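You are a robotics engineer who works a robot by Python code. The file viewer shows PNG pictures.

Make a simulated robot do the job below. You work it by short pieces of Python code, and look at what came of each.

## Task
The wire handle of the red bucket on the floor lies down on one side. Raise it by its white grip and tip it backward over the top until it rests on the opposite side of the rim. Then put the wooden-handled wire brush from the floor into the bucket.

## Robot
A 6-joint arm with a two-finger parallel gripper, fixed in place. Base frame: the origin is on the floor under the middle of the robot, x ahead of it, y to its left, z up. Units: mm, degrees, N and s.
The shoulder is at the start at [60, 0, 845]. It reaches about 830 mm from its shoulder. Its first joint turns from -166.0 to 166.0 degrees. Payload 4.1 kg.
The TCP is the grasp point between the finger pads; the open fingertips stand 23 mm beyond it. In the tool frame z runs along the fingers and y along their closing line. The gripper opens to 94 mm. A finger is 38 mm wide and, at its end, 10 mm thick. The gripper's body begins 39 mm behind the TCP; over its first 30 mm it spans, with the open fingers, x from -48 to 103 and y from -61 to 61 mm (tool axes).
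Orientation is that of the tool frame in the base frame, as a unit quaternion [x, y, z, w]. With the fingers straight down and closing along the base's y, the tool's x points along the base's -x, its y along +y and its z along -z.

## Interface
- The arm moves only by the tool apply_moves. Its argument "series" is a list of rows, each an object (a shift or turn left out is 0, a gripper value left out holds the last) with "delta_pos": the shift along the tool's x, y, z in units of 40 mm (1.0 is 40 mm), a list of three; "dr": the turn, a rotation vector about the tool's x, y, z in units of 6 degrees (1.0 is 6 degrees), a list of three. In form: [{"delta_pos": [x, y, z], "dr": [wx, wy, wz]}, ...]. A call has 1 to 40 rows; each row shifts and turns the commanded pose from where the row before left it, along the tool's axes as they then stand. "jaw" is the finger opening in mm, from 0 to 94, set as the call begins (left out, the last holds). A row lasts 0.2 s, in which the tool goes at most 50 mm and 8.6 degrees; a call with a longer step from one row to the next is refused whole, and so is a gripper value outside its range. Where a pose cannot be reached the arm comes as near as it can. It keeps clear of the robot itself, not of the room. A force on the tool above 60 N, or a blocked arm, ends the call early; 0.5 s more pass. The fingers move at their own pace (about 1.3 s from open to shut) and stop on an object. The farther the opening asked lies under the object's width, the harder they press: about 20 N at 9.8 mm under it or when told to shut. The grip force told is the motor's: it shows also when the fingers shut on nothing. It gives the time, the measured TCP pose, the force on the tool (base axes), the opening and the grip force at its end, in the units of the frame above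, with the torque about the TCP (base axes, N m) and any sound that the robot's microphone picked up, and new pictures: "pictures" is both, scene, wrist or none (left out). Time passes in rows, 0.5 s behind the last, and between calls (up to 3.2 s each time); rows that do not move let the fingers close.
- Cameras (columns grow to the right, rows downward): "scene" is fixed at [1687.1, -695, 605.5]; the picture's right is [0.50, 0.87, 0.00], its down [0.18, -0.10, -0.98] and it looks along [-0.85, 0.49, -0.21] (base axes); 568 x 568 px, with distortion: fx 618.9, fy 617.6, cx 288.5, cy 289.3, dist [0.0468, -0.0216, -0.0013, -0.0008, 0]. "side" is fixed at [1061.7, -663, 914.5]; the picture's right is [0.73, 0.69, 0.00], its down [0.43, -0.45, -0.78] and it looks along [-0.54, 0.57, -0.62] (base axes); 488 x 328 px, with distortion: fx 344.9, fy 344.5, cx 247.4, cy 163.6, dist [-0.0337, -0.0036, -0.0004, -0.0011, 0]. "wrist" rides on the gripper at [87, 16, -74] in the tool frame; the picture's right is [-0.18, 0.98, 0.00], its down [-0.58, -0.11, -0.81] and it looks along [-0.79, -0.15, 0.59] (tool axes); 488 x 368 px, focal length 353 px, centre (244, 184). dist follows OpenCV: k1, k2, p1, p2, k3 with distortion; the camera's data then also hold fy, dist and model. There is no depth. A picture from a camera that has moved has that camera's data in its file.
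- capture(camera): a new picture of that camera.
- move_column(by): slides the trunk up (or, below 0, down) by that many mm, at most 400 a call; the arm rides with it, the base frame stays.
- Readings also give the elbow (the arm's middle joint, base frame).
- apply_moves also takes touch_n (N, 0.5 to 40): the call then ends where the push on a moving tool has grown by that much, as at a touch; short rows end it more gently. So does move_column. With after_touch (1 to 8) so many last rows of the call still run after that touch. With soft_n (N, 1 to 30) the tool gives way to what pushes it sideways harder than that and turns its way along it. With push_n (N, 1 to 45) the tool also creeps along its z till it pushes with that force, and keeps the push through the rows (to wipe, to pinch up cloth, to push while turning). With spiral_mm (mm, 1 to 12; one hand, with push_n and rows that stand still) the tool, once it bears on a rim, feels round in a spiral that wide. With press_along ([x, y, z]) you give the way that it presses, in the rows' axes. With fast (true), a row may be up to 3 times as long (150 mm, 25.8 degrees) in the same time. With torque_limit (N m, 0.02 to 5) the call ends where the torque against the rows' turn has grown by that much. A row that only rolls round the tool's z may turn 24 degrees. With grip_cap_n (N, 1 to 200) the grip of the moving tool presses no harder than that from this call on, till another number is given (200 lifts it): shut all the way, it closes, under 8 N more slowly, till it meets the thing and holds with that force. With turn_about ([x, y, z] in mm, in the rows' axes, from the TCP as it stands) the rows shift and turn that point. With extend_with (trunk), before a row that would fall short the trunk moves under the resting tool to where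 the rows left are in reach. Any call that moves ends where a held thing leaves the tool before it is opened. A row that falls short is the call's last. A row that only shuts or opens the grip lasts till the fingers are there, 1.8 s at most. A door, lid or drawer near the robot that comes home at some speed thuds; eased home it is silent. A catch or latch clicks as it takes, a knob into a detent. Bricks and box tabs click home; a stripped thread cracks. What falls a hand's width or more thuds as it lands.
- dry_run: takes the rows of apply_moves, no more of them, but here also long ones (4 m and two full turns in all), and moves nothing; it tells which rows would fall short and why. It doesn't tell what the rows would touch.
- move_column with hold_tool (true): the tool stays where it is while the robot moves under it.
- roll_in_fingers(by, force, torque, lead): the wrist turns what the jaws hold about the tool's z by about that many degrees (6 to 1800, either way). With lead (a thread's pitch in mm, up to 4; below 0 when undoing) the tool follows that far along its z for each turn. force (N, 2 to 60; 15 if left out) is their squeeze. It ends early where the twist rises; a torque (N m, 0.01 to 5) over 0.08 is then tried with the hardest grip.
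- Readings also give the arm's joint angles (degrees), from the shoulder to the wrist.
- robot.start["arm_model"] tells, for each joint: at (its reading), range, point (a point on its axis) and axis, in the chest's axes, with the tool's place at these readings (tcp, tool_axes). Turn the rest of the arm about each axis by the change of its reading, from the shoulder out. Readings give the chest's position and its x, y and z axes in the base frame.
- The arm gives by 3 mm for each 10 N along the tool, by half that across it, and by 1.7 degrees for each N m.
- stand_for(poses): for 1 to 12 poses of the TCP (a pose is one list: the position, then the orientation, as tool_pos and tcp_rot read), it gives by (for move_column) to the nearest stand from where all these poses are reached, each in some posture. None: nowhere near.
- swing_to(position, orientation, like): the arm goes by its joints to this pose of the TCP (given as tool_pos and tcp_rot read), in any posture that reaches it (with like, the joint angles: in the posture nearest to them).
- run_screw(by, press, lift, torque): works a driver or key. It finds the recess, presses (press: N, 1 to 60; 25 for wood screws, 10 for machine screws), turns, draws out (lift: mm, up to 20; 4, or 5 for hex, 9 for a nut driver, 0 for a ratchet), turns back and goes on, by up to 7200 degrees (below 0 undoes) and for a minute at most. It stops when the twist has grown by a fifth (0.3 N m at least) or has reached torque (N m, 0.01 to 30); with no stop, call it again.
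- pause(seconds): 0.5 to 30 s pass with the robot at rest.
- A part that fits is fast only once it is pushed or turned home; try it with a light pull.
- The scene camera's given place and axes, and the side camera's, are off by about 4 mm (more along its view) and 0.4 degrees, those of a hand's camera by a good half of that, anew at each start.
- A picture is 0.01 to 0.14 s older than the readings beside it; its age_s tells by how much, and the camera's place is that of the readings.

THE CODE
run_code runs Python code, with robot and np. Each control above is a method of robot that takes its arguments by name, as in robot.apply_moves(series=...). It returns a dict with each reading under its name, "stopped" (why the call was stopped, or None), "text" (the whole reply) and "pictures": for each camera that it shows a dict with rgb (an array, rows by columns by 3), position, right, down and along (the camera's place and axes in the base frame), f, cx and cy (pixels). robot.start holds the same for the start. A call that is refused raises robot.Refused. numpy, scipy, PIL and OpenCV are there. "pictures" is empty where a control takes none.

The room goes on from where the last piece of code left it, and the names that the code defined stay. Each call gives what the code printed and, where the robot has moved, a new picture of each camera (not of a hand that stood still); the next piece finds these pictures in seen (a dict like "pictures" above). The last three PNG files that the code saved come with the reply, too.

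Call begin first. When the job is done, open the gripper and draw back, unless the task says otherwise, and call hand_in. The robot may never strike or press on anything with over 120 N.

Request:
begin()

```text
The code runs in /workdir/runs/start0.
clock: 0.0
tool_pos: [462.9, 0.1, 525.0]
tcp_rot: [0.0, 1.0, -0.001, 0.0]
wrist_force: [-0.3, -0.3, 0.5]
torque: [-0.02, 0.02, 0.01]
opening: 94.3
finger_force: 0.2
joint angles: [-0.1, 51.2, 0.0, 111.0, 0.0, 17.7, 0.2]
elbow: [323.9, 2.1, 1009.6]
trunk travel left (down, up): [-275.0, 315.0]
chest position: [0.4, -0.2, 844.5]
chest axes: [[1.0, -0.0002, 0.0], [0.0002, 1.0, -0.0001], [0.0, 0.0001, 1.0]]
at 0 s; pictures: scene, wrist, side
```

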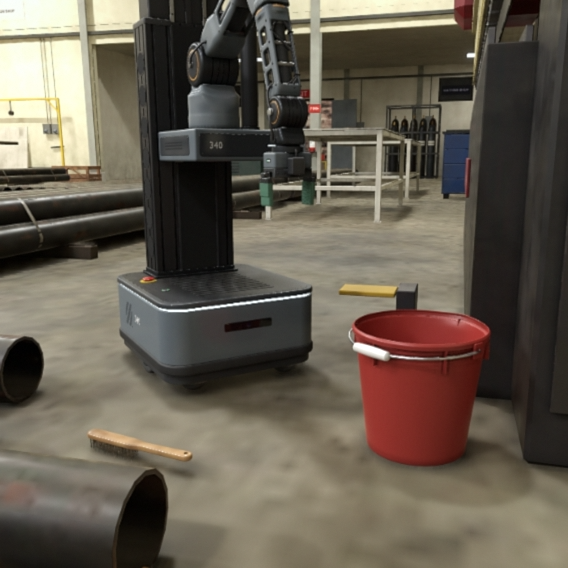

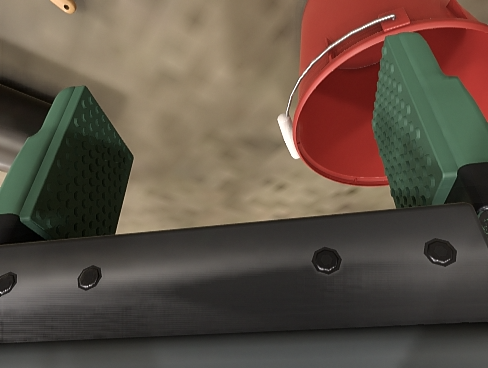

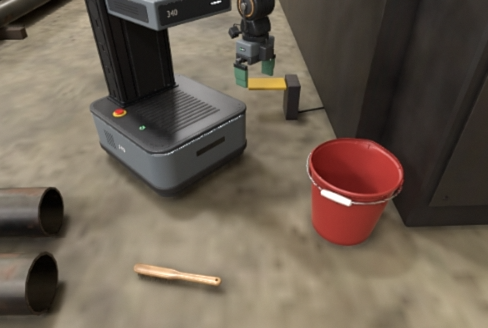

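```python
import cv2, json
from PIL import Image
s=robot.start
for k,v in s.items():
    if k!='pictures': print(k, v)
for k,p in s['pictures'].items():
    print(k,{a:(b if a!='rgb' else b.shape) for a,b in p.items()})
def crop(p,box,scale,name):
    im=Image.fromarray(p['rgb'].astype(np.uint8)).crop(box)
    im=im.resize((im.width*scale,im.height*scale),Image.BICUBIC); im.save(name)
P=s['pictures']
crop(P['scene'],(330,280,510,480),5,'a.png')
crop(P['side'],(290,120,420,260),7,'b.png')
crop(P['wrist'],(250,0,488,200),4,'c.png')
```

```text
stopped None
text clock: 0.0
tool_pos: [462.9, 0.1, 525.0]
tcp_rot: [0.0, 1.0, -0.001, 0.0]
wrist_force: [-0.3, -0.3, 0.5]
torque: [-0.02, 0.02, 0.01]
opening: 94.3
finger_force: 0.2
joint angles: [-0.1, 51.2, 0.0, 111.0, 0.0, 17.7, 0.2]
elbow: [323.9, 2.1, 1009.6]
trunk travel left (down, up): [-275.0, 315.0]
chest position: [0.4, -0.2, 844.5]
chest axes: [[1.0, -0.0002, 0.0], [0.0002, 1.0, -0.0001], [0.0, 0.0001, 1.0]]
clock 0.0
tool_pos [462.9, 0.1, 525.0]
tcp_rot [0.0, 1.0, -0.001, 0.0]
wrist_force [-0.3, -0.3, 0.5]
torque [-0.02, 0.02, 0.01]
opening 94.3
finger_force 0.2
joint angles [-0.1, 51.2, 0.0, 111.0, 0.0, 17.7, 0.2]
elbow [323.9, 2.1, 1009.6]
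trunk travel left (down, up) [-275.0, 315.0]
chest position [0.4, -0.2, 844.5]
chest axes [[1.0, -0.0002, 0.0], [0.0002, 1.0, -0.0001], [0.0, 0.0001, 1.0]]
arm_model {'at': [-0.15, 51.24, 0.0, 111.05, 0.0, 17.71, 0.16], 'range': [[-164.0, 164.0], [-84.0, 118.0], [0.0, 0.0], [2.0, 147.0], [-164.0, 164.0], [-115.0, 115.0], [-172.0, 172.0]], 'point': [[60.0, 0.0, -160.8], [60.0, 0.0, 0.1], [133.0, 0.1, 58.7], [326.1, 0.6, 167.3], [393.4, 0.8, 75.6], [463.1, 1.0, -142.6], [463.1, 1.0, -212.6]], 'axis': [[0.0, 0.0001, -1.0], [-0.0026, 1.0, 0.0001], [0.0, 0.0, 0.0], [-0.0026, 1.0, 0.0001], [0.3043, 0.0008, -0.9526], [-0.0027, 1.0, 0.0], [0.0, 0.0, -1.0]], 'slides': [False, False, False, False, False, False, False], 'tcp': [463.1, 1.0, -319.6], 'tool_axes': [[-1.0, 0.0002, 0.0], [0.0002, 1.0, 0.0], [0.0, 0.0, -1.0]]}
scene {'position': array([1687.1, -695. ,  605.5]), 'right': array([0.4965, 0.868 , 0.    ]), 'down': array([ 0.1812, -0.1037, -0.978 ]), 'along': array([-0.8489,  0.4855, -0.2088]), 'f': 618.9, 'cx': 288.5, 'cy': 289.3, 'fy': 617.6, 'dist': array([ 0.0468, -0.0216, -0.0013, -0.0008,  0.    ]), 'model': 'radial', 'age_s': 0.021, 'rgb': (568, 568, 3)}
wrist {'position': array([375.4,  17.7, 599.3]), 'right': array([ 0.1829,  0.9831, -0.0023]), 'down': array([ 0.5817, -0.1064,  0.8065]), 'along': array([ 0.7927, -0.1488, -0.5913]), 'f': 352.6, 'cx': 244.0, 'cy': 184.0, 'age_s': 0.04, 'rgb': (368, 488, 3)}
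side {'position': array([1061.7, -663. ,  914.5]), 'right': array([0.7278, 0.6858, 0.    ]), 'down': array([ 0.4267, -0.4529, -0.7828]), 'along': array([-0.5368,  0.5698, -0.6222]), 'f': 344.9, 'cx': 247.4, 'cy': 163.6, 'fy': 344.5, 'dist': array([-0.0337, -0.0036, -0.0004, -0.0011,  0.    ]), 'model': 'radial', 'age_s': 0.017, 'rgb': (328, 488, 3)}
at 0 s; pictures: a.png, b.png, c.png
```

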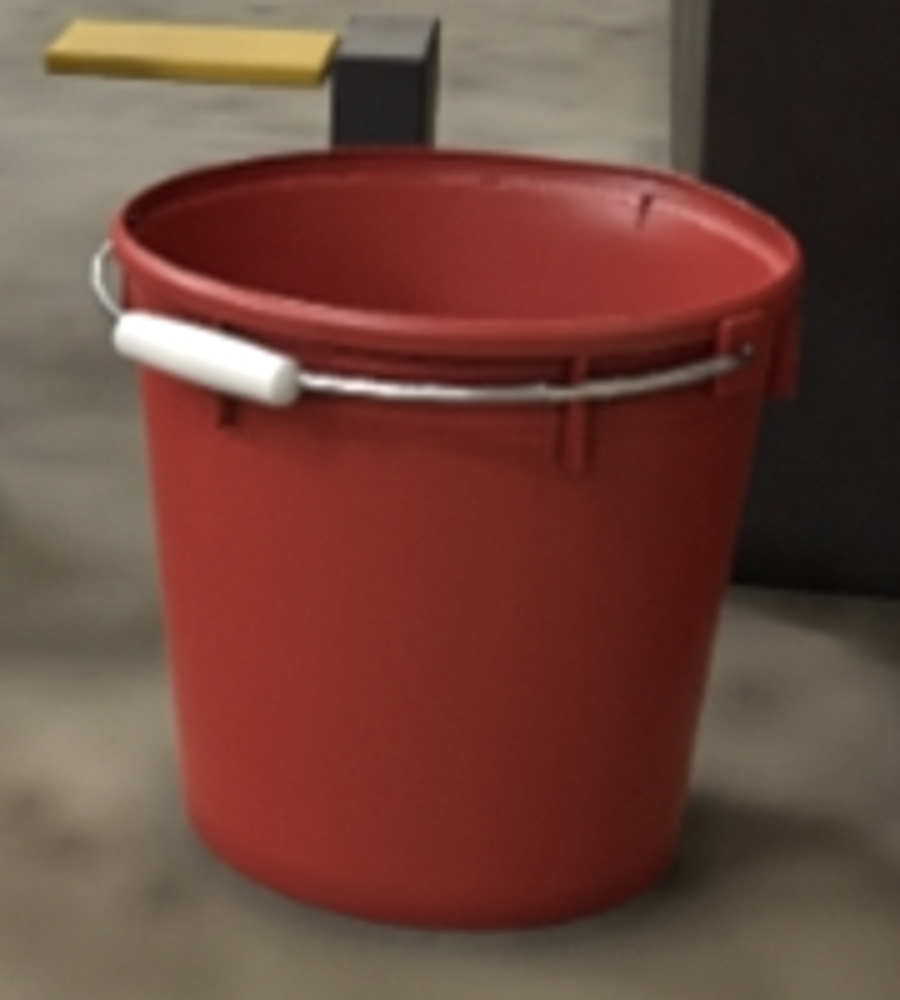

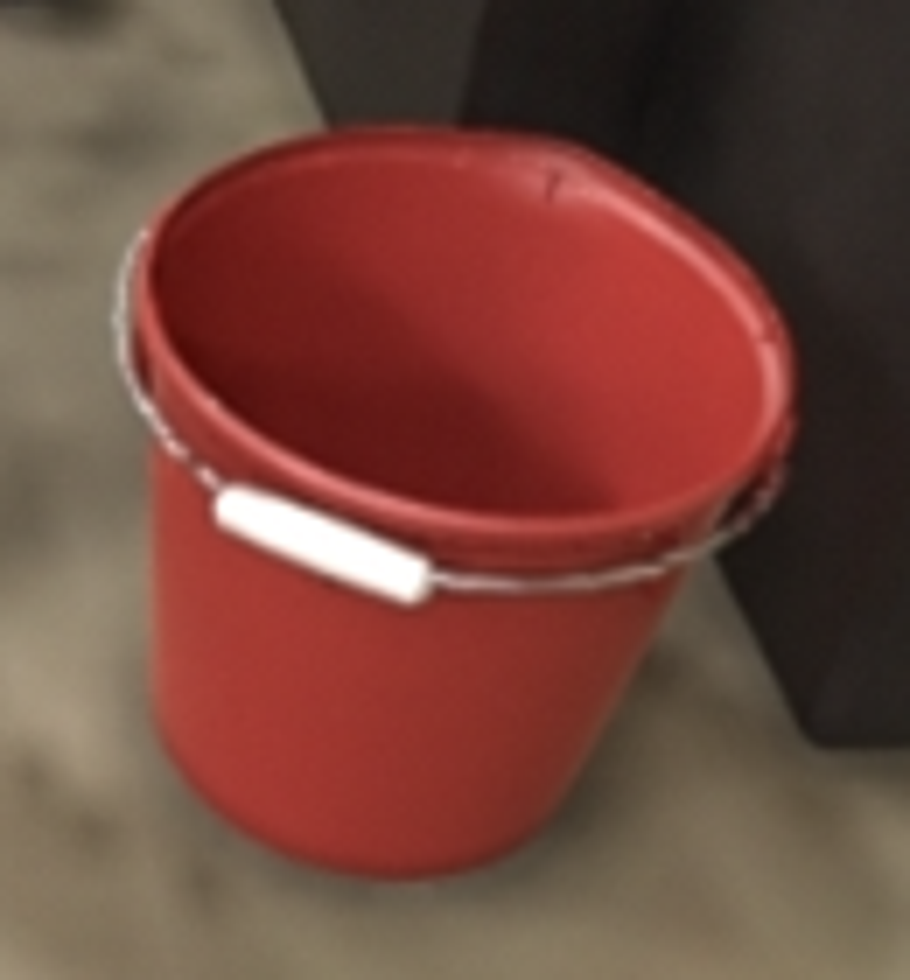

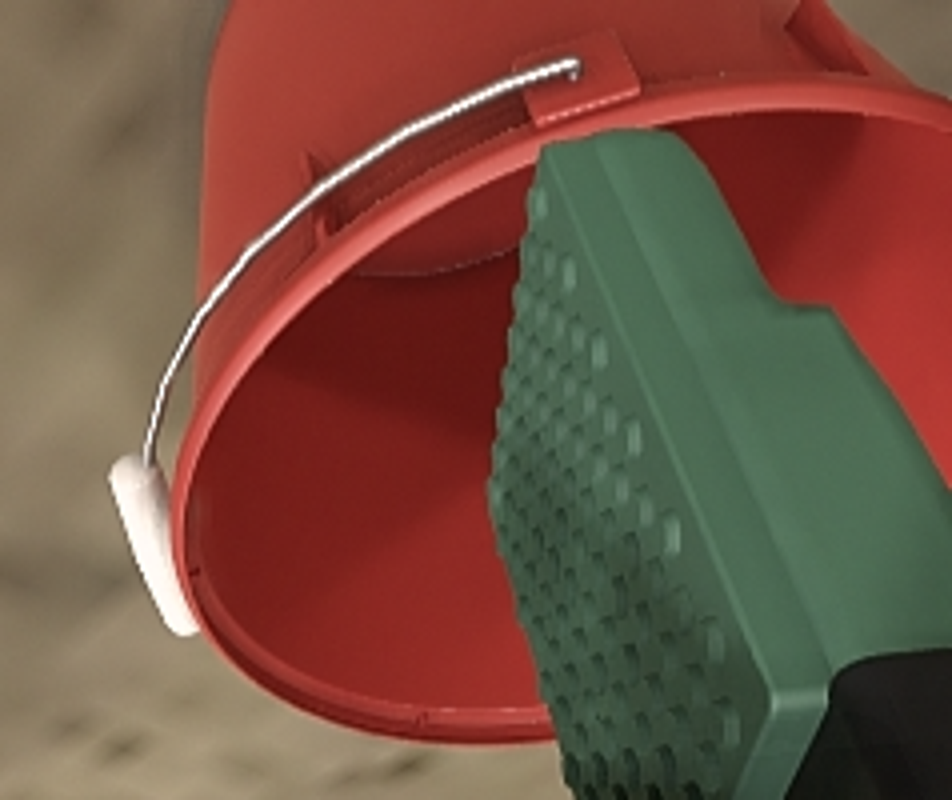

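```python
from scipy.spatial.transform import Rotation as Rot
from scipy.optimize import least_squares
np.set_printoptions(precision=1,suppress=True)
def Kof(p): return np.array([[p['f'],0,p['cx']],[0,p.get('fy',p['f']),p['cy']],[0,0,1.]])
def ray(p,u,v):
    d=p.get('dist',np.zeros(5))
    xy=cv2.undistortPoints(np.array([[[u,v]]],float),Kof(p),np.array(d,float))[0,0]
    r=xy[0]*np.array(p['right'])+xy[1]*np.array(p['down'])+np.array(p['along'])
    return np.array(p['position'],float), r/np.linalg.norm(r)
def proj(p,X):
    X=np.atleast_2d(X).astype(float)-p['position']
    c=np.stack([X@p['right'],X@p['down'],X@p['along']],1)
    uv,_=cv2.projectPoints(c,np.zeros(3),np.zeros(3),Kof(p),np.array(p.get('dist',np.zeros(5)),float))
    return uv[:,0]
def tri(obs):
    A=np.zeros((3,3));b=np.zeros(3);rs=[]
    for p,u,v in obs:
        o,d=ray(p,u,v);M=np.eye(3)-np.outer(d,d);A+=M;b+=M@o;rs.append((o,M))
    X=np.linalg.solve(A,b)
    return X,np.array([np.linalg.norm(M@(X-o)) for o,M in rs])
def onz(p,u,v,z):
    o,d=ray(p,u,v);return o+d*(z-o[2])/d[2]
sc=lambda x,y:(P['scene'],330+x/5-.5,280+y/5-.5)
sd=lambda x,y:(P['side'],290+x/7-.5,120+y/7-.5)
wr=lambda x,y:(P['wrist'],250+x/4-.5,y/4-.5)
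print('grip near-robot end',tri([sc(120,333),sd(222,505),wr(130,465)]))
print('grip far end',tri([sc(290,381),sd(422,582),wr(185,628)]))
print('pivot far',tri([sc(748,352),sd(782,470)]))
print('pivot near',onz(*wr(575,68),230), onz(*wr(575,68),240))
rimS=[(112,228),(200,170),(350,147),(500,153),(650,168),(750,205),(802,260)]
# fit rim circle on top ridge
pts=[sc(*q) for q in [(118,228),(200,176),(350,151),(500,157),(750,210),(797,260),(700,310),(500,329),(300,306),(180,272)]]+[sd(*q) for q in [(145,280),(200,185),(300,138),(400,130),(700,235),(785,370),(740,465),(600,523),(450,514),(300,465),(190,380)]]+[wr(*q) for q in [(178,520),(215,400),(330,255),(500,155),(700,100),(850,97),(250,665),(400,732),(520,738)]]
def res(x): return [np.linalg.norm(onz(*q,x[2])[:2]-x[:2])-x[3] for q in pts]
r=least_squares(res,[700,100,250,140]);print(r.x,r.fun)
print('brush',tri([(P['scene'],190,456),(P['side'],220,281)]),tri([(P['scene'],89,433),(P['side'],135,268)]))
crop(P['scene'],(70,410,210,480),7,'a.png')
crop(P['side'],(120,245,240,305),8,'b.png')
```

```text
grip near-robot end (array([718.7,   8.5, 234.7]), array([0.4, 1.8, 2.2]))
grip far end (array([805.1,  22.6, 237.5]), array([2.6, 1.9, 3. ]))
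pivot far (array([882.6, 182.2, 243.7]), array([1.8, 1.8]))
pivot near [600.2 138.1 230. ] [594.1 134.8 240. ]
[735.1 163.3 260.  137.5] [-0.8 -7.8  2.4 -0.1  3.4  1.7 -2.5  0.9 -3.6 -3.7 -2.2 -3.9 -0.6 -0.6
 -1.8  0.4  0.7  2.3 -0.7 -1.3 -3.   5.5  5.1  6.8  4.2  1.3 -0.5  1.
 -0.6 -1.9]
brush (array([ 616.1, -305.1,   30.4]), array([0.2, 0.2])) (array([ 393.6, -448.9,   22.9]), array([0.1, 0.1]))
at 0 s; pictures: a.png, b.png
```

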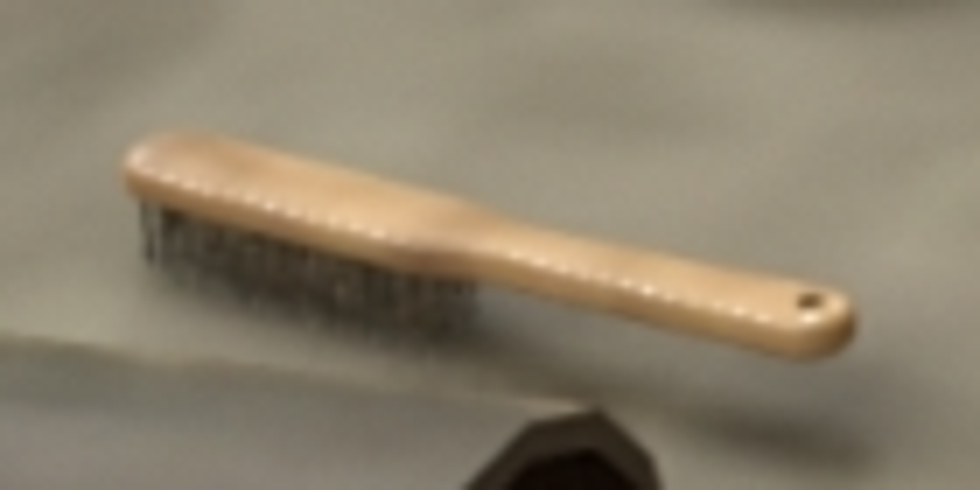

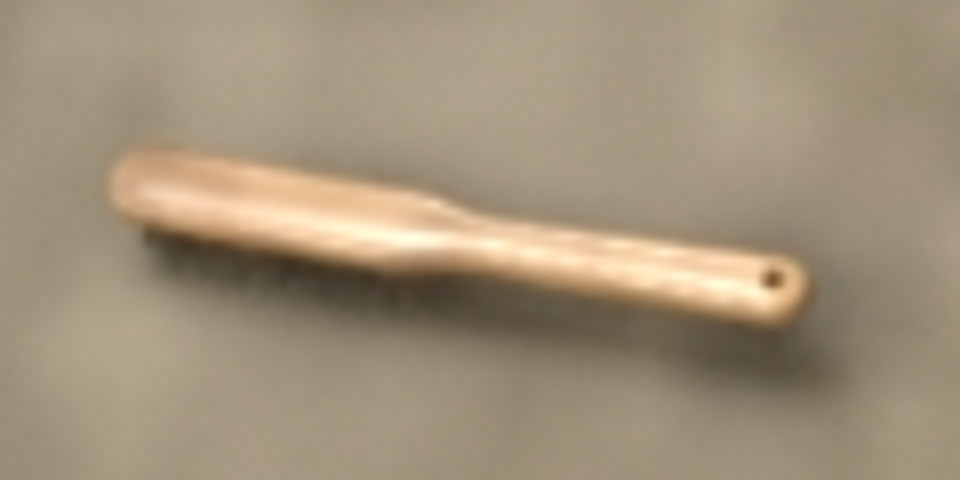

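```python
print('machine corner floor',onz(P['side'],407,226,0),onz(P['scene'],526,461,0))
print('machine edge floor',onz(P['side'],487,224,0),onz(P['scene'],567,465,0))
print('machine other',onz(P['scene'],511,400,0),onz(P['scene'],478,397,0),onz(P['side'],337,138,0))
print('pedal',tri([(P['scene'],340,291),(P['side'],248,87)]),tri([(P['scene'],407,286),(P['side'],292,78)]))
print('pipe near',onz(P['side'],40,314,0),tri([(P['scene'],155,470),(P['side'],48,253)]))
print('pipe far',tri([(P['scene'],27,337),(P['side'],53,188)]))
print('base corner', onz(P['side'],165,192,60),onz(P['side'],245,150,60), tri([(P['scene'],311,289),(P['side'],245,108)]))
last=robot.start
def pose():
    return np.array(last['tool_pos'],float), Rot.from_quat(last['tcp_rot'])
def rows_for(poses,start=None):
    p,R=start if start is not None else pose()
    rows=[]
    for q,Q in poses:
        dp=R.inv().apply(q-p)/40; dr=np.degrees((R.inv()*Q).as_rotvec())/6
        rows.append({'delta_pos':[float(a) for a in dp],'dr':[float(a) for a in dr]})
        p,R=q,Q
    return rows
def line(q,Q,step=30,astep=6,start=None):
    p,R=start if start is not None else pose()
    q=np.array(q,float); rv=(R.inv()*Q).as_rotvec()
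    n=int(max(1,np.ceil(np.linalg.norm(q-p)/step),np.ceil(np.degrees(np.linalg.norm(rv))/astep)))
    return [(p+(q-p)*i/n,R*Rot.from_rotvec(rv*i/n)) for i in range(1,n+1)]
def show(r):
    print({k:r.get(k) for k in ['stopped','tool_pos','tcp_rot','wrist_force','torque','opening','finger_force','joint angles','elbow']})
    for l in r['text'].split('\n'):
        if any(w in l for w in ['sound','heard','short','stop','mean']): print('  ',l)
def run(poses,**kw):
    global last
    rows=rows_for(poses)
    for i in range(0,len(rows),40):
        last=robot.apply_moves(series=rows[i:i+40],**kw); show(last)
        if last['stopped']: break
    return last
def go(q,Q=None,step=30,astep=6,**kw):
    if Q is None: Q=pose()[1]
    return run(line(q,Q,step,astep),**kw)
def frame(z,y):
    z=np.array(z,float);z/=np.linalg.norm(z);y=np.array(y,float);y-=z*(y@z);y/=np.linalg.norm(y)
    return Rot.from_matrix(np.stack([np.cross(y,z),y,z],1))
th=np.radians(9.3)
ax=np.array([np.cos(th),np.sin(th),0]); nn=np.array([-np.sin(th),np.cos(th),0]); up=np.array([0,0,1.])
C=np.array([738,158.5,242.])
def Rt(phi):  # phi: 0 = pointing along +nn (level), 90 = straight down
    f=np.radians(phi); z=nn*np.cos(f)-up*np.sin(f); y=nn*np.sin(f)+up*np.cos(f)
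    return frame(z,y)
for phi in [0,20,45,70,90,120,150]:
    f=np.radians(phi); q=C+160*(-nn*np.cos(f)+up*np.sin(f))
    print(phi,q,robot.stand_for(poses=[list(map(float,q))+list(map(float,Rt(phi).as_quat()))])['text'])
```

```text
machine corner floor [920.3 301.8   0. ] [916.  300.8  -0. ]
machine edge floor [1129.4  507.     0. ] [966.9 358.5   0. ]
machine other [677.5 533.    0. ] [622.3 475.5   0. ] [447.2 605.7   0. ]
pedal (array([  3.8, 466.1, 163.6]), array([1.6, 1.6])) (array([123.7, 655.8, 184. ]), array([0.4, 0.4]))
pipe near [ 315.2 -712.1    0. ] (array([ 279.1, -457.8,  -26. ]), array([200.8, 200.8]))
pipe far (array([  32.7, -506.5,  155.8]), array([7.8, 7.8]))
base corner [ 221.1 -204.8   60. ] [254.3 179.4  60. ] (array([228.1, 210.7, 238.5]), array([2.4, 2.4]))
0 [763.9   0.6 242. ] by: None
20 [762.3  10.1 296.7] by: None
45 [756.3  46.9 355.1] by: None
70 [746.8 104.5 392.4] by: None
90 [738.  158.5 402. ] by: None
120 [725.1 237.4 380.6] by: None
150 [715.6 295.2 322. ] by: None
at 0 s; pictures: scene, wrist, side
```

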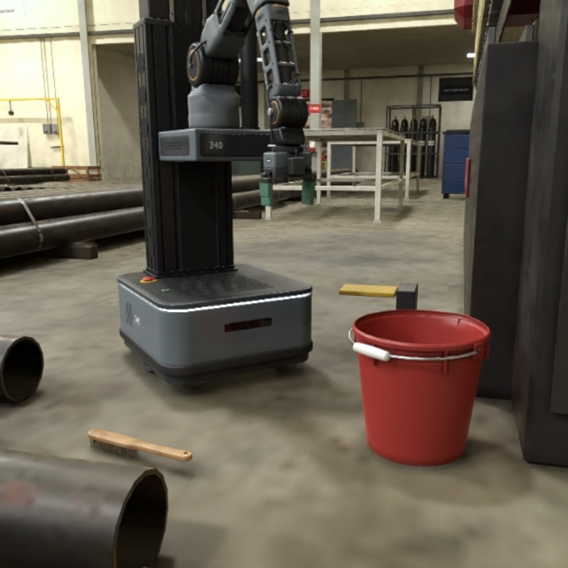

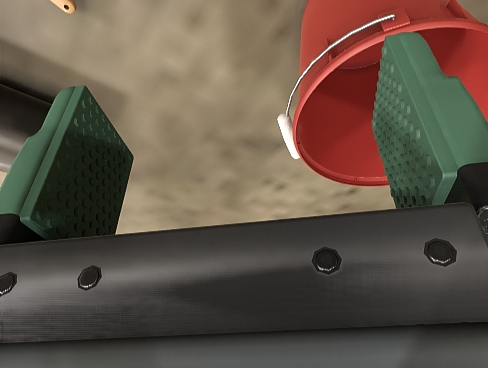

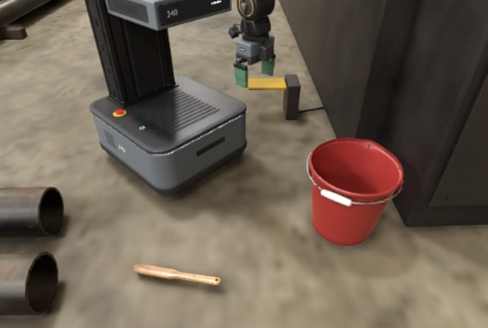

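```python
AM=robot.start['arm_model']
at=np.array(AM['at']);JP=np.array(AM['point']);JA=np.array(AM['axis']);JR=np.array(AM['range'])
TCP0=np.array(AM['tcp']);TR0=Rot.from_matrix(np.array(AM['tool_axes']).T)
idx=[0,1,3,4,5,6]
def fk(q,cz,full=False):
    R=Rot.identity();t=np.array([0.3,-0.2,cz]);pts=[]
    for i in idx:
        pts.append(R.apply(JP[i])+t)
        Ri=Rot.from_rotvec(JA[i]/np.linalg.norm(JA[i])*np.radians(q[i]-at[i]))
        t=t+R.apply(JP[i]-Ri.apply(JP[i]));R=R*Ri
    if full: return R.apply(TCP0)+t,R*TR0,pts
    return R.apply(TCP0)+t,R*TR0
def ik(p,Q,cz,q0):
    q0=np.array(q0,float)
    def f(x):
        q=np.zeros(7);q[idx]=x;a,B=fk(q,cz)
        return np.r_[a-p,200*(B.inv()*Q).as_rotvec()]
    r=least_squares(f,np.clip(q0[idx],JR[idx,0]+.01,JR[idx,1]-.01),bounds=(JR[idx,0],JR[idx,1]),max_nfev=60)
    q=np.zeros(7);q[idx]=r.x
    return q,np.linalg.norm(r.fun)
last=robot.move_column(by=-275,hold_tool=True);print(last['text'])
a,B=fk(last['joint angles'],last['chest position'][2]);print(a,B.as_quat())
```

```text
clock: 4.5
tool_pos: [464.1, 1.0, 527.4]
tcp_rot: [0.0, 1.0, -0.001, 0.001]
wrist_force: [0.2, -0.4, -0.7]
torque: [-0.02, 0.0, 0.01]
opening: 94.3
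finger_force: 0.1
joint angles: [-0.1, 13.2, 0.0, 111.8, 0.0, 54.9, 0.2]
elbow: [166.9, 1.5, 866.1]
trunk travel left (down, up): [0.0, 590.0]
chest position: [-0.8, -0.5, 571.9]
chest axes: [[1.0, 0.0, 0.0], [0.0, 1.0, 0.0], [0.0, 0.0, 1.0]]
[463.9   0.4 527.1] [ 0.  1. -0.  0.]
at 5 s; pictures: scene, wrist, side
```

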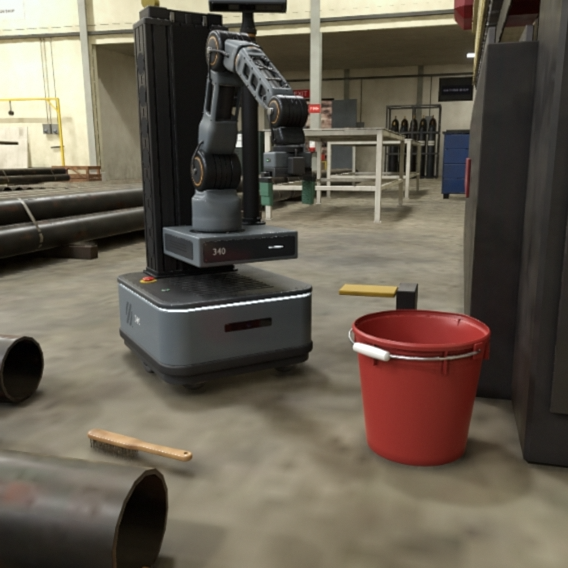

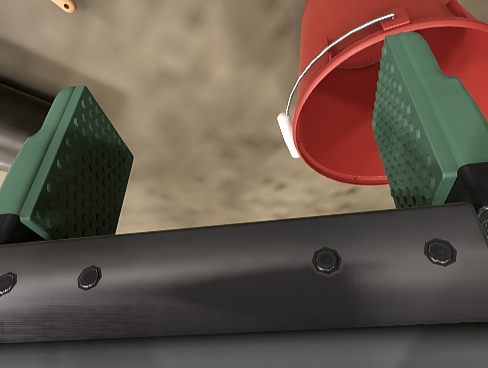

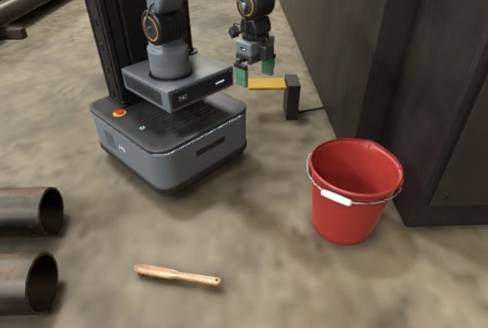

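```python
def Rp(pitch,yaw=0):  # fingers down, leaning forward by pitch; yaw about base z
    return Rot.from_euler('z',yaw,degrees=True)*Rot.from_euler('y',-pitch,degrees=True)*Rot.from_quat([0,1,0,0])
V={}
def snap(name,scale=2):
    r=robot.capture(camera='wrist');V[name]=r['pictures']['wrist'];crop(V[name],(0,0,488,368),scale,name+'.png')
go([600,130,480],Rp(0,15));snap('v1')
go([600,0,400],Rp(0,15));snap('v2')
go([570,-40,270],Rp(35,15));snap('v3')
```

```text
{'stopped': None, 'tool_pos': [599.2, 130.1, 477.4], 'tcp_rot': [-0.13, 0.991, 0.002, 0.0], 'wrist_force': [-0.4, 0.9, 0.2], 'torque': [-0.04, 0.05, -0.04], 'opening': 94.3, 'finger_force': 0.1, 'joint angles': [-13.5, 42.7, 0.0, 74.5, 0.2, 62.7, -1.5], 'elbow': [289.6, 56.7, 775.7]}
{'stopped': None, 'tool_pos': [596.5, -4.1, 401.3], 'tcp_rot': [-0.13, 0.991, 0.002, 0.0], 'wrist_force': [0.2, 0.2, 0.0], 'torque': [-0.02, 0.04, 0.0], 'opening': 94.3, 'finger_force': 0.1, 'joint angles': [0.4, 46.5, 0.0, 82.1, 0.3, 51.5, -15.5], 'elbow': [310.3, -1.9, 760.0]}
{'stopped': None, 'tool_pos': [573.0, -35.5, 268.6], 'tcp_rot': [-0.124, 0.946, 0.036, 0.299], 'wrist_force': [-0.2, 0.2, -0.9], 'torque': [0.03, -0.02, 0.01], 'opening': 94.3, 'finger_force': 0.0, 'joint angles': [8.4, 55.0, 0.0, 106.3, 137.1, 18.9, -158.3], 'elbow': [334.0, -42.1, 723.4]}
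at 10 s; pictures: scene, wrist, side, v1.png, v2.png, v3.png
```

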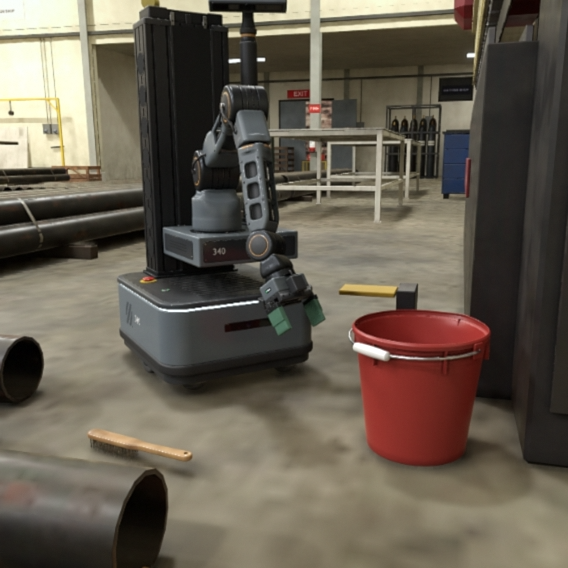

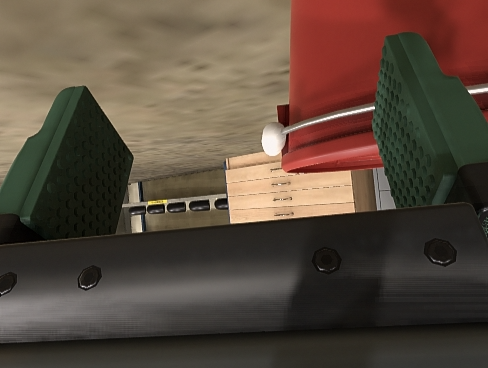

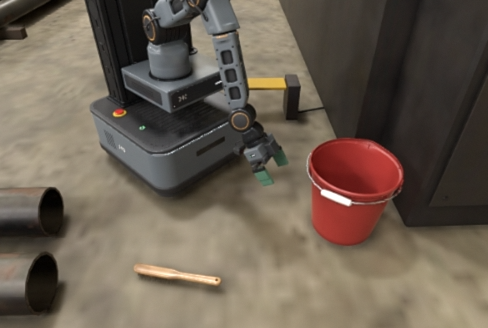

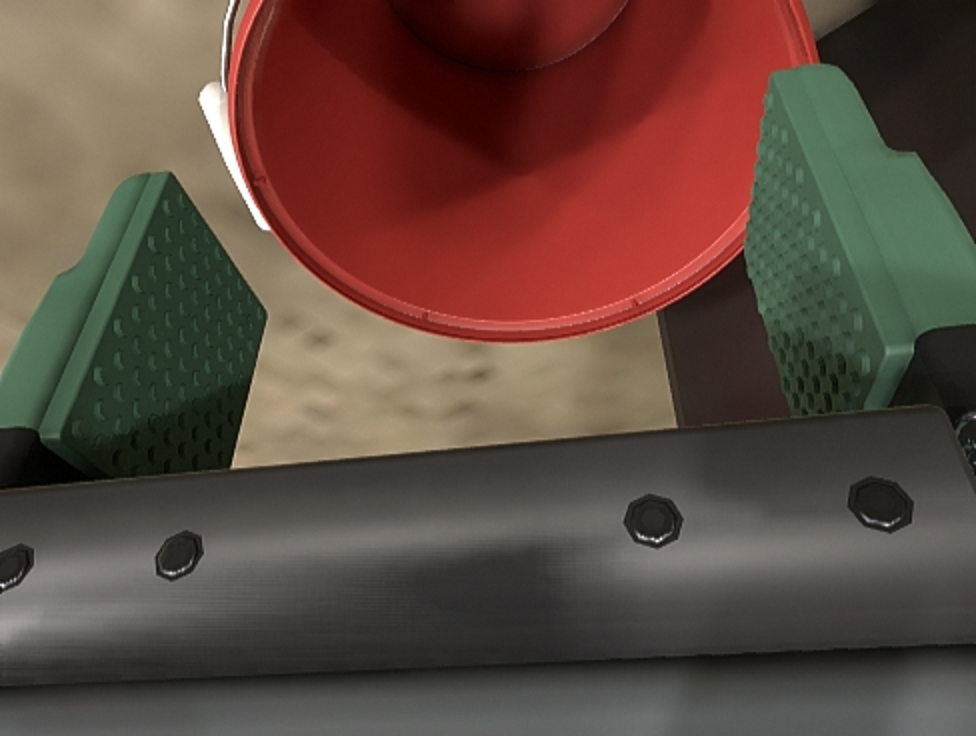

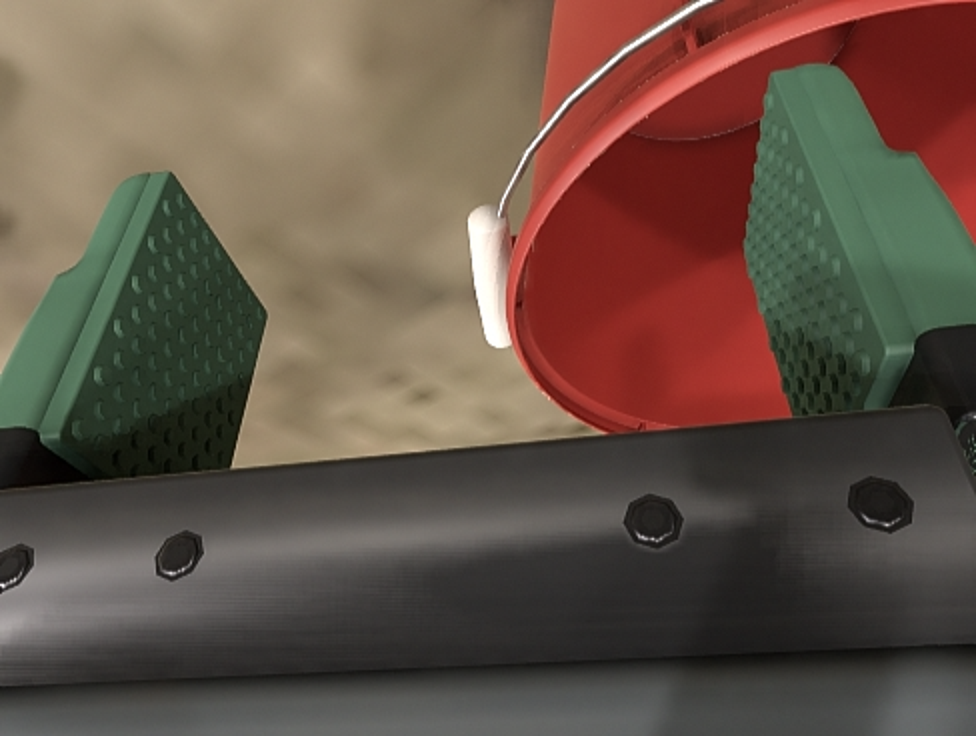

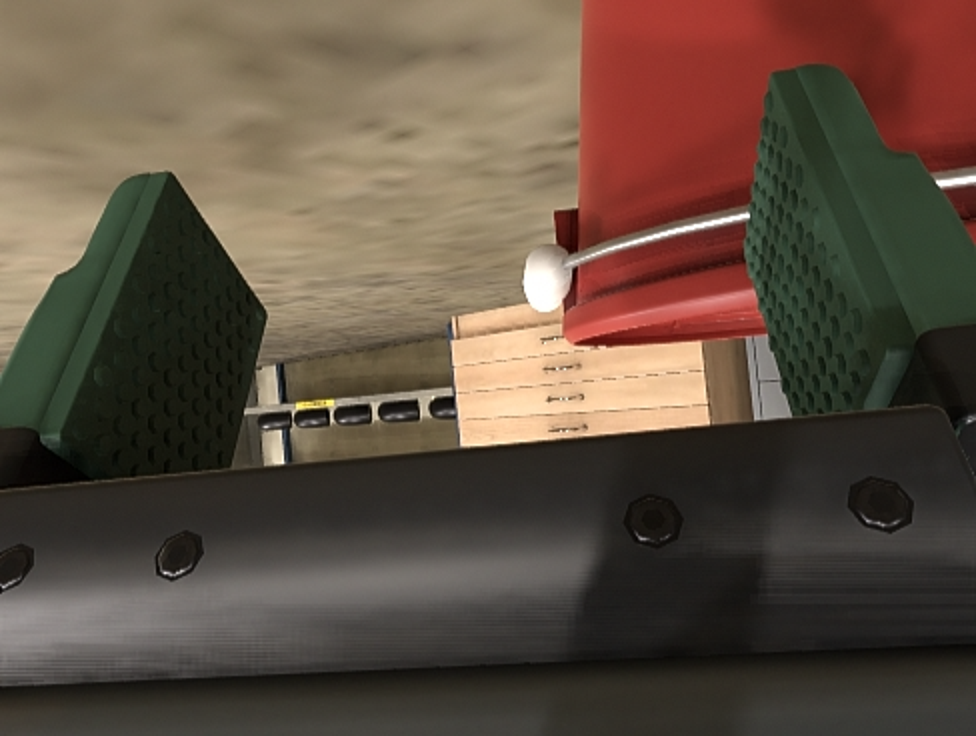

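```python
crop(V['v3'],(245,85,345,185),9,'a.png')
crop(V['v2'],(215,85,315,185),9,'b.png')
crop(V['v1'],(80,25,180,125),9,'c.png')
for k in V: print(k,V[k]['position'],V[k]['age_s'])
```

```text
v1 [511.9 123.6 551.8] 0.046
v2 [508.7 -10.2 475.2] 0.017
v3 [459.3 -48.7 279.4] 0.024
at 10 s; pictures: a.png, b.png, c.png
```

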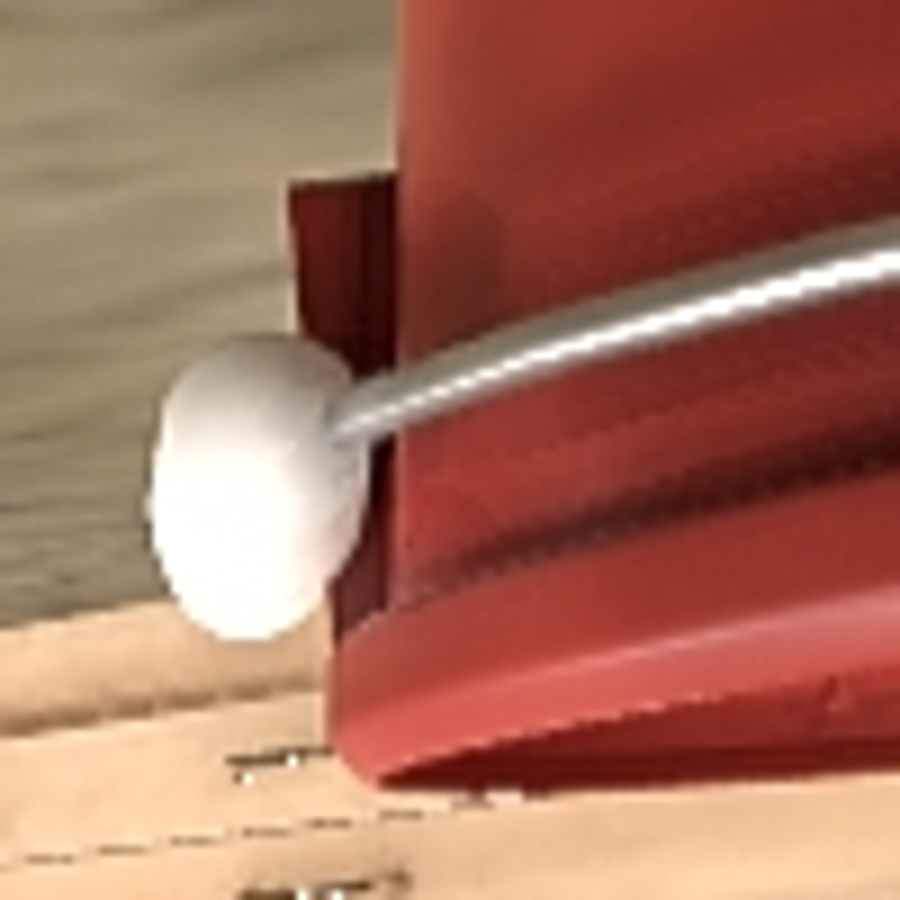

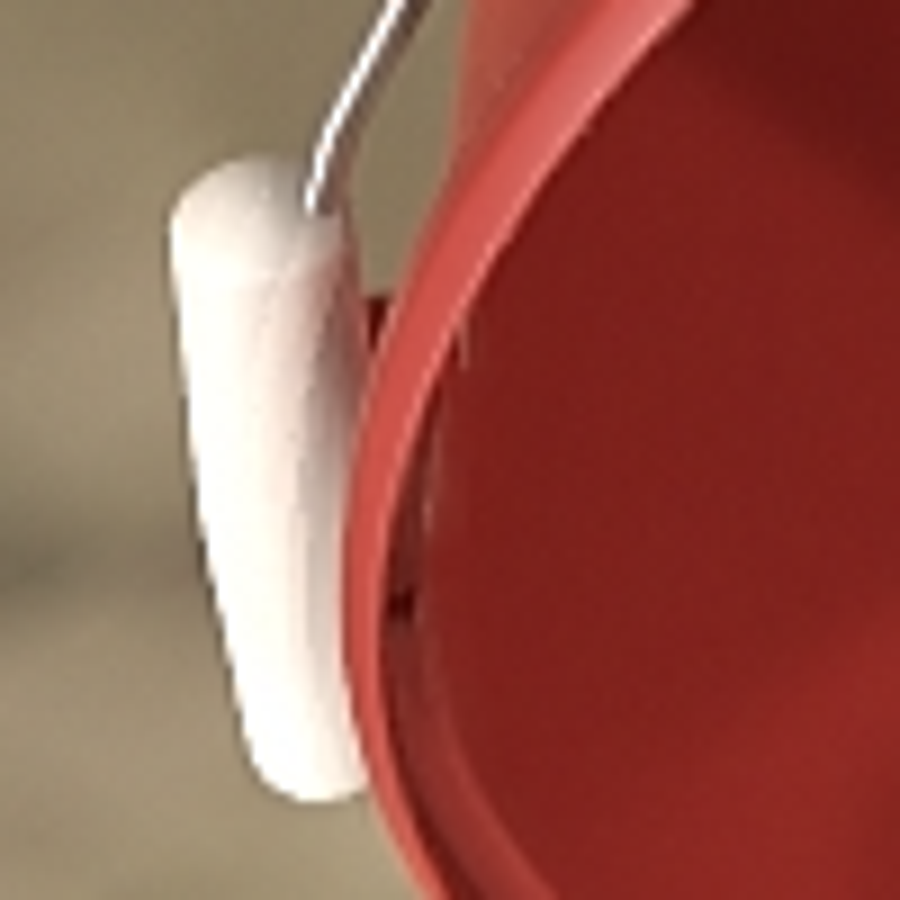

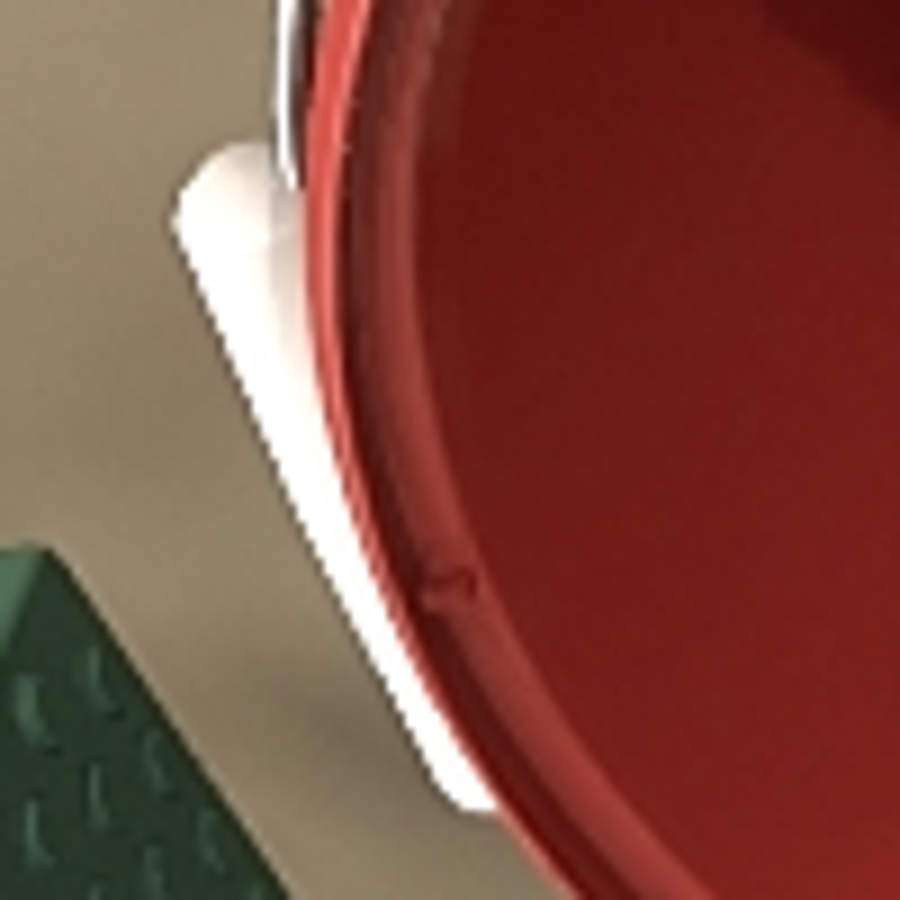

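```python
v3=lambda x,y:(V['v3'],245+x/9-.5,85+y/9-.5)
v2=lambda x,y:(V['v2'],215+x/9-.5,85+y/9-.5)
v1=lambda x,y:(V['v1'],80+x/9-.5,25+y/9-.5)
g1,e=tri([v3(262,440),v2(260,230),v1(252,220),wr(131,475)]);print(g1,e)
g2,e=tri([v3(243,555),v2(312,745),v1(492,755),wr(187,618)]);print(g2,e)
w1,e=tri([v3(338,420),v2(325,212),v1(295,190),wr(150,463)]);print('wire exit',w1,e)
print(np.linalg.norm(g2-g1),np.degrees(np.arctan2(*(g2-g1)[1::-1])))
# rim: outer silhouette as torus
def rimres(x,obs):
    out=[]
    t=np.linspace(0,2*np.pi,1500);ring=np.stack([x[0]+x[3]*np.cos(t),x[1]+x[3]*np.sin(t),x[2]+0*t],1)
    for q in obs:
        o,d=ray(*q);D=ring-o;out.append(np.linalg.norm(D-np.outer(D@d,d),axis=1).min()-x[4])
    return out
h=lambda k,x,y:(V[k],x/2-.5,y/2-.5)
obs=[v3(328,720),v3(360,778),v3(500,795),v2(342,560),v2(385,330),v2(372,780),v2(420,895),v1(305,200),v1(345,480),v1(430,690),v1(570,895),h('v1',330,283),h('v1',420,329),h('v1',520,343),h('v1',640,318),h('v1',730,263),h('v1',818,55),h('v1',803,5),h('v2',560,408),wr(170,520),wr(400,738),wr(520,744),wr(260,682),wr(800,78),wr(600,105)]
r=least_squares(rimres,[737,160,256,136,4],args=(obs,));print(r.x,r.fun)
RIM=r.x
def overlay(p,curves,scale=2,name='o.png',box=None):
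    im=cv2.resize(p['rgb'].astype(np.uint8),None,fx=scale,fy=scale,interpolation=cv2.INTER_CUBIC)
    for X,c in curves:
        X=np.atleast_2d(X);X=X[(X-p['position'])@p['along']>10]
        if len(X)==0: continue
        for u,v in (proj(p,X)+.5)*scale:
            if abs(u)<1e4 and abs(v)<1e4: cv2.circle(im,(int(u),int(v)),1,c,-1)
    im=Image.fromarray(im)
    if box: im=im.crop(tuple(b*scale for b in box))
    im.save(name)
t=np.linspace(0,2*np.pi,120)
ring=lambda r,z:np.stack([RIM[0]+r*np.cos(t),RIM[1]+r*np.sin(t),z+0*t],1)
cur=[(ring(RIM[3],RIM[2]),(0,255,0)),(np.linspace(g1,g2,10),(0,0,255))]
overlay(P['scene'],cur,5,'a.png',(330,280,510,400));overlay(P['side'],cur,7,'b.png',(290,120,420,230));overlay(P['wrist'],cur,4,'c.png',(250,0,488,200))
```

```text
[722.6   6.1 235.3] [0.8 0.3 2.3 1.5]
[801.2  19.1 235.1] [1.3 1.5 1.8 2. ]
wire exit [719.   12.2 235. ] [0.8 0.6 2.6 2.3]
79.63712930573435 9.383446189281477
[736.1 157.1 257.1 136.5   4.7] [-0.4 -0.2  0.3  0.3  0.4  0.6  1.4  0.3  0.4  0.7  1.4 -0.8  0.5  1.2
  1.1  1.1  0.2 -1.6  1.2 -1.8 -2.1 -1.2 -3.7  0.4  0.3]
at 10 s; pictures: a.png, b.png, c.png
```

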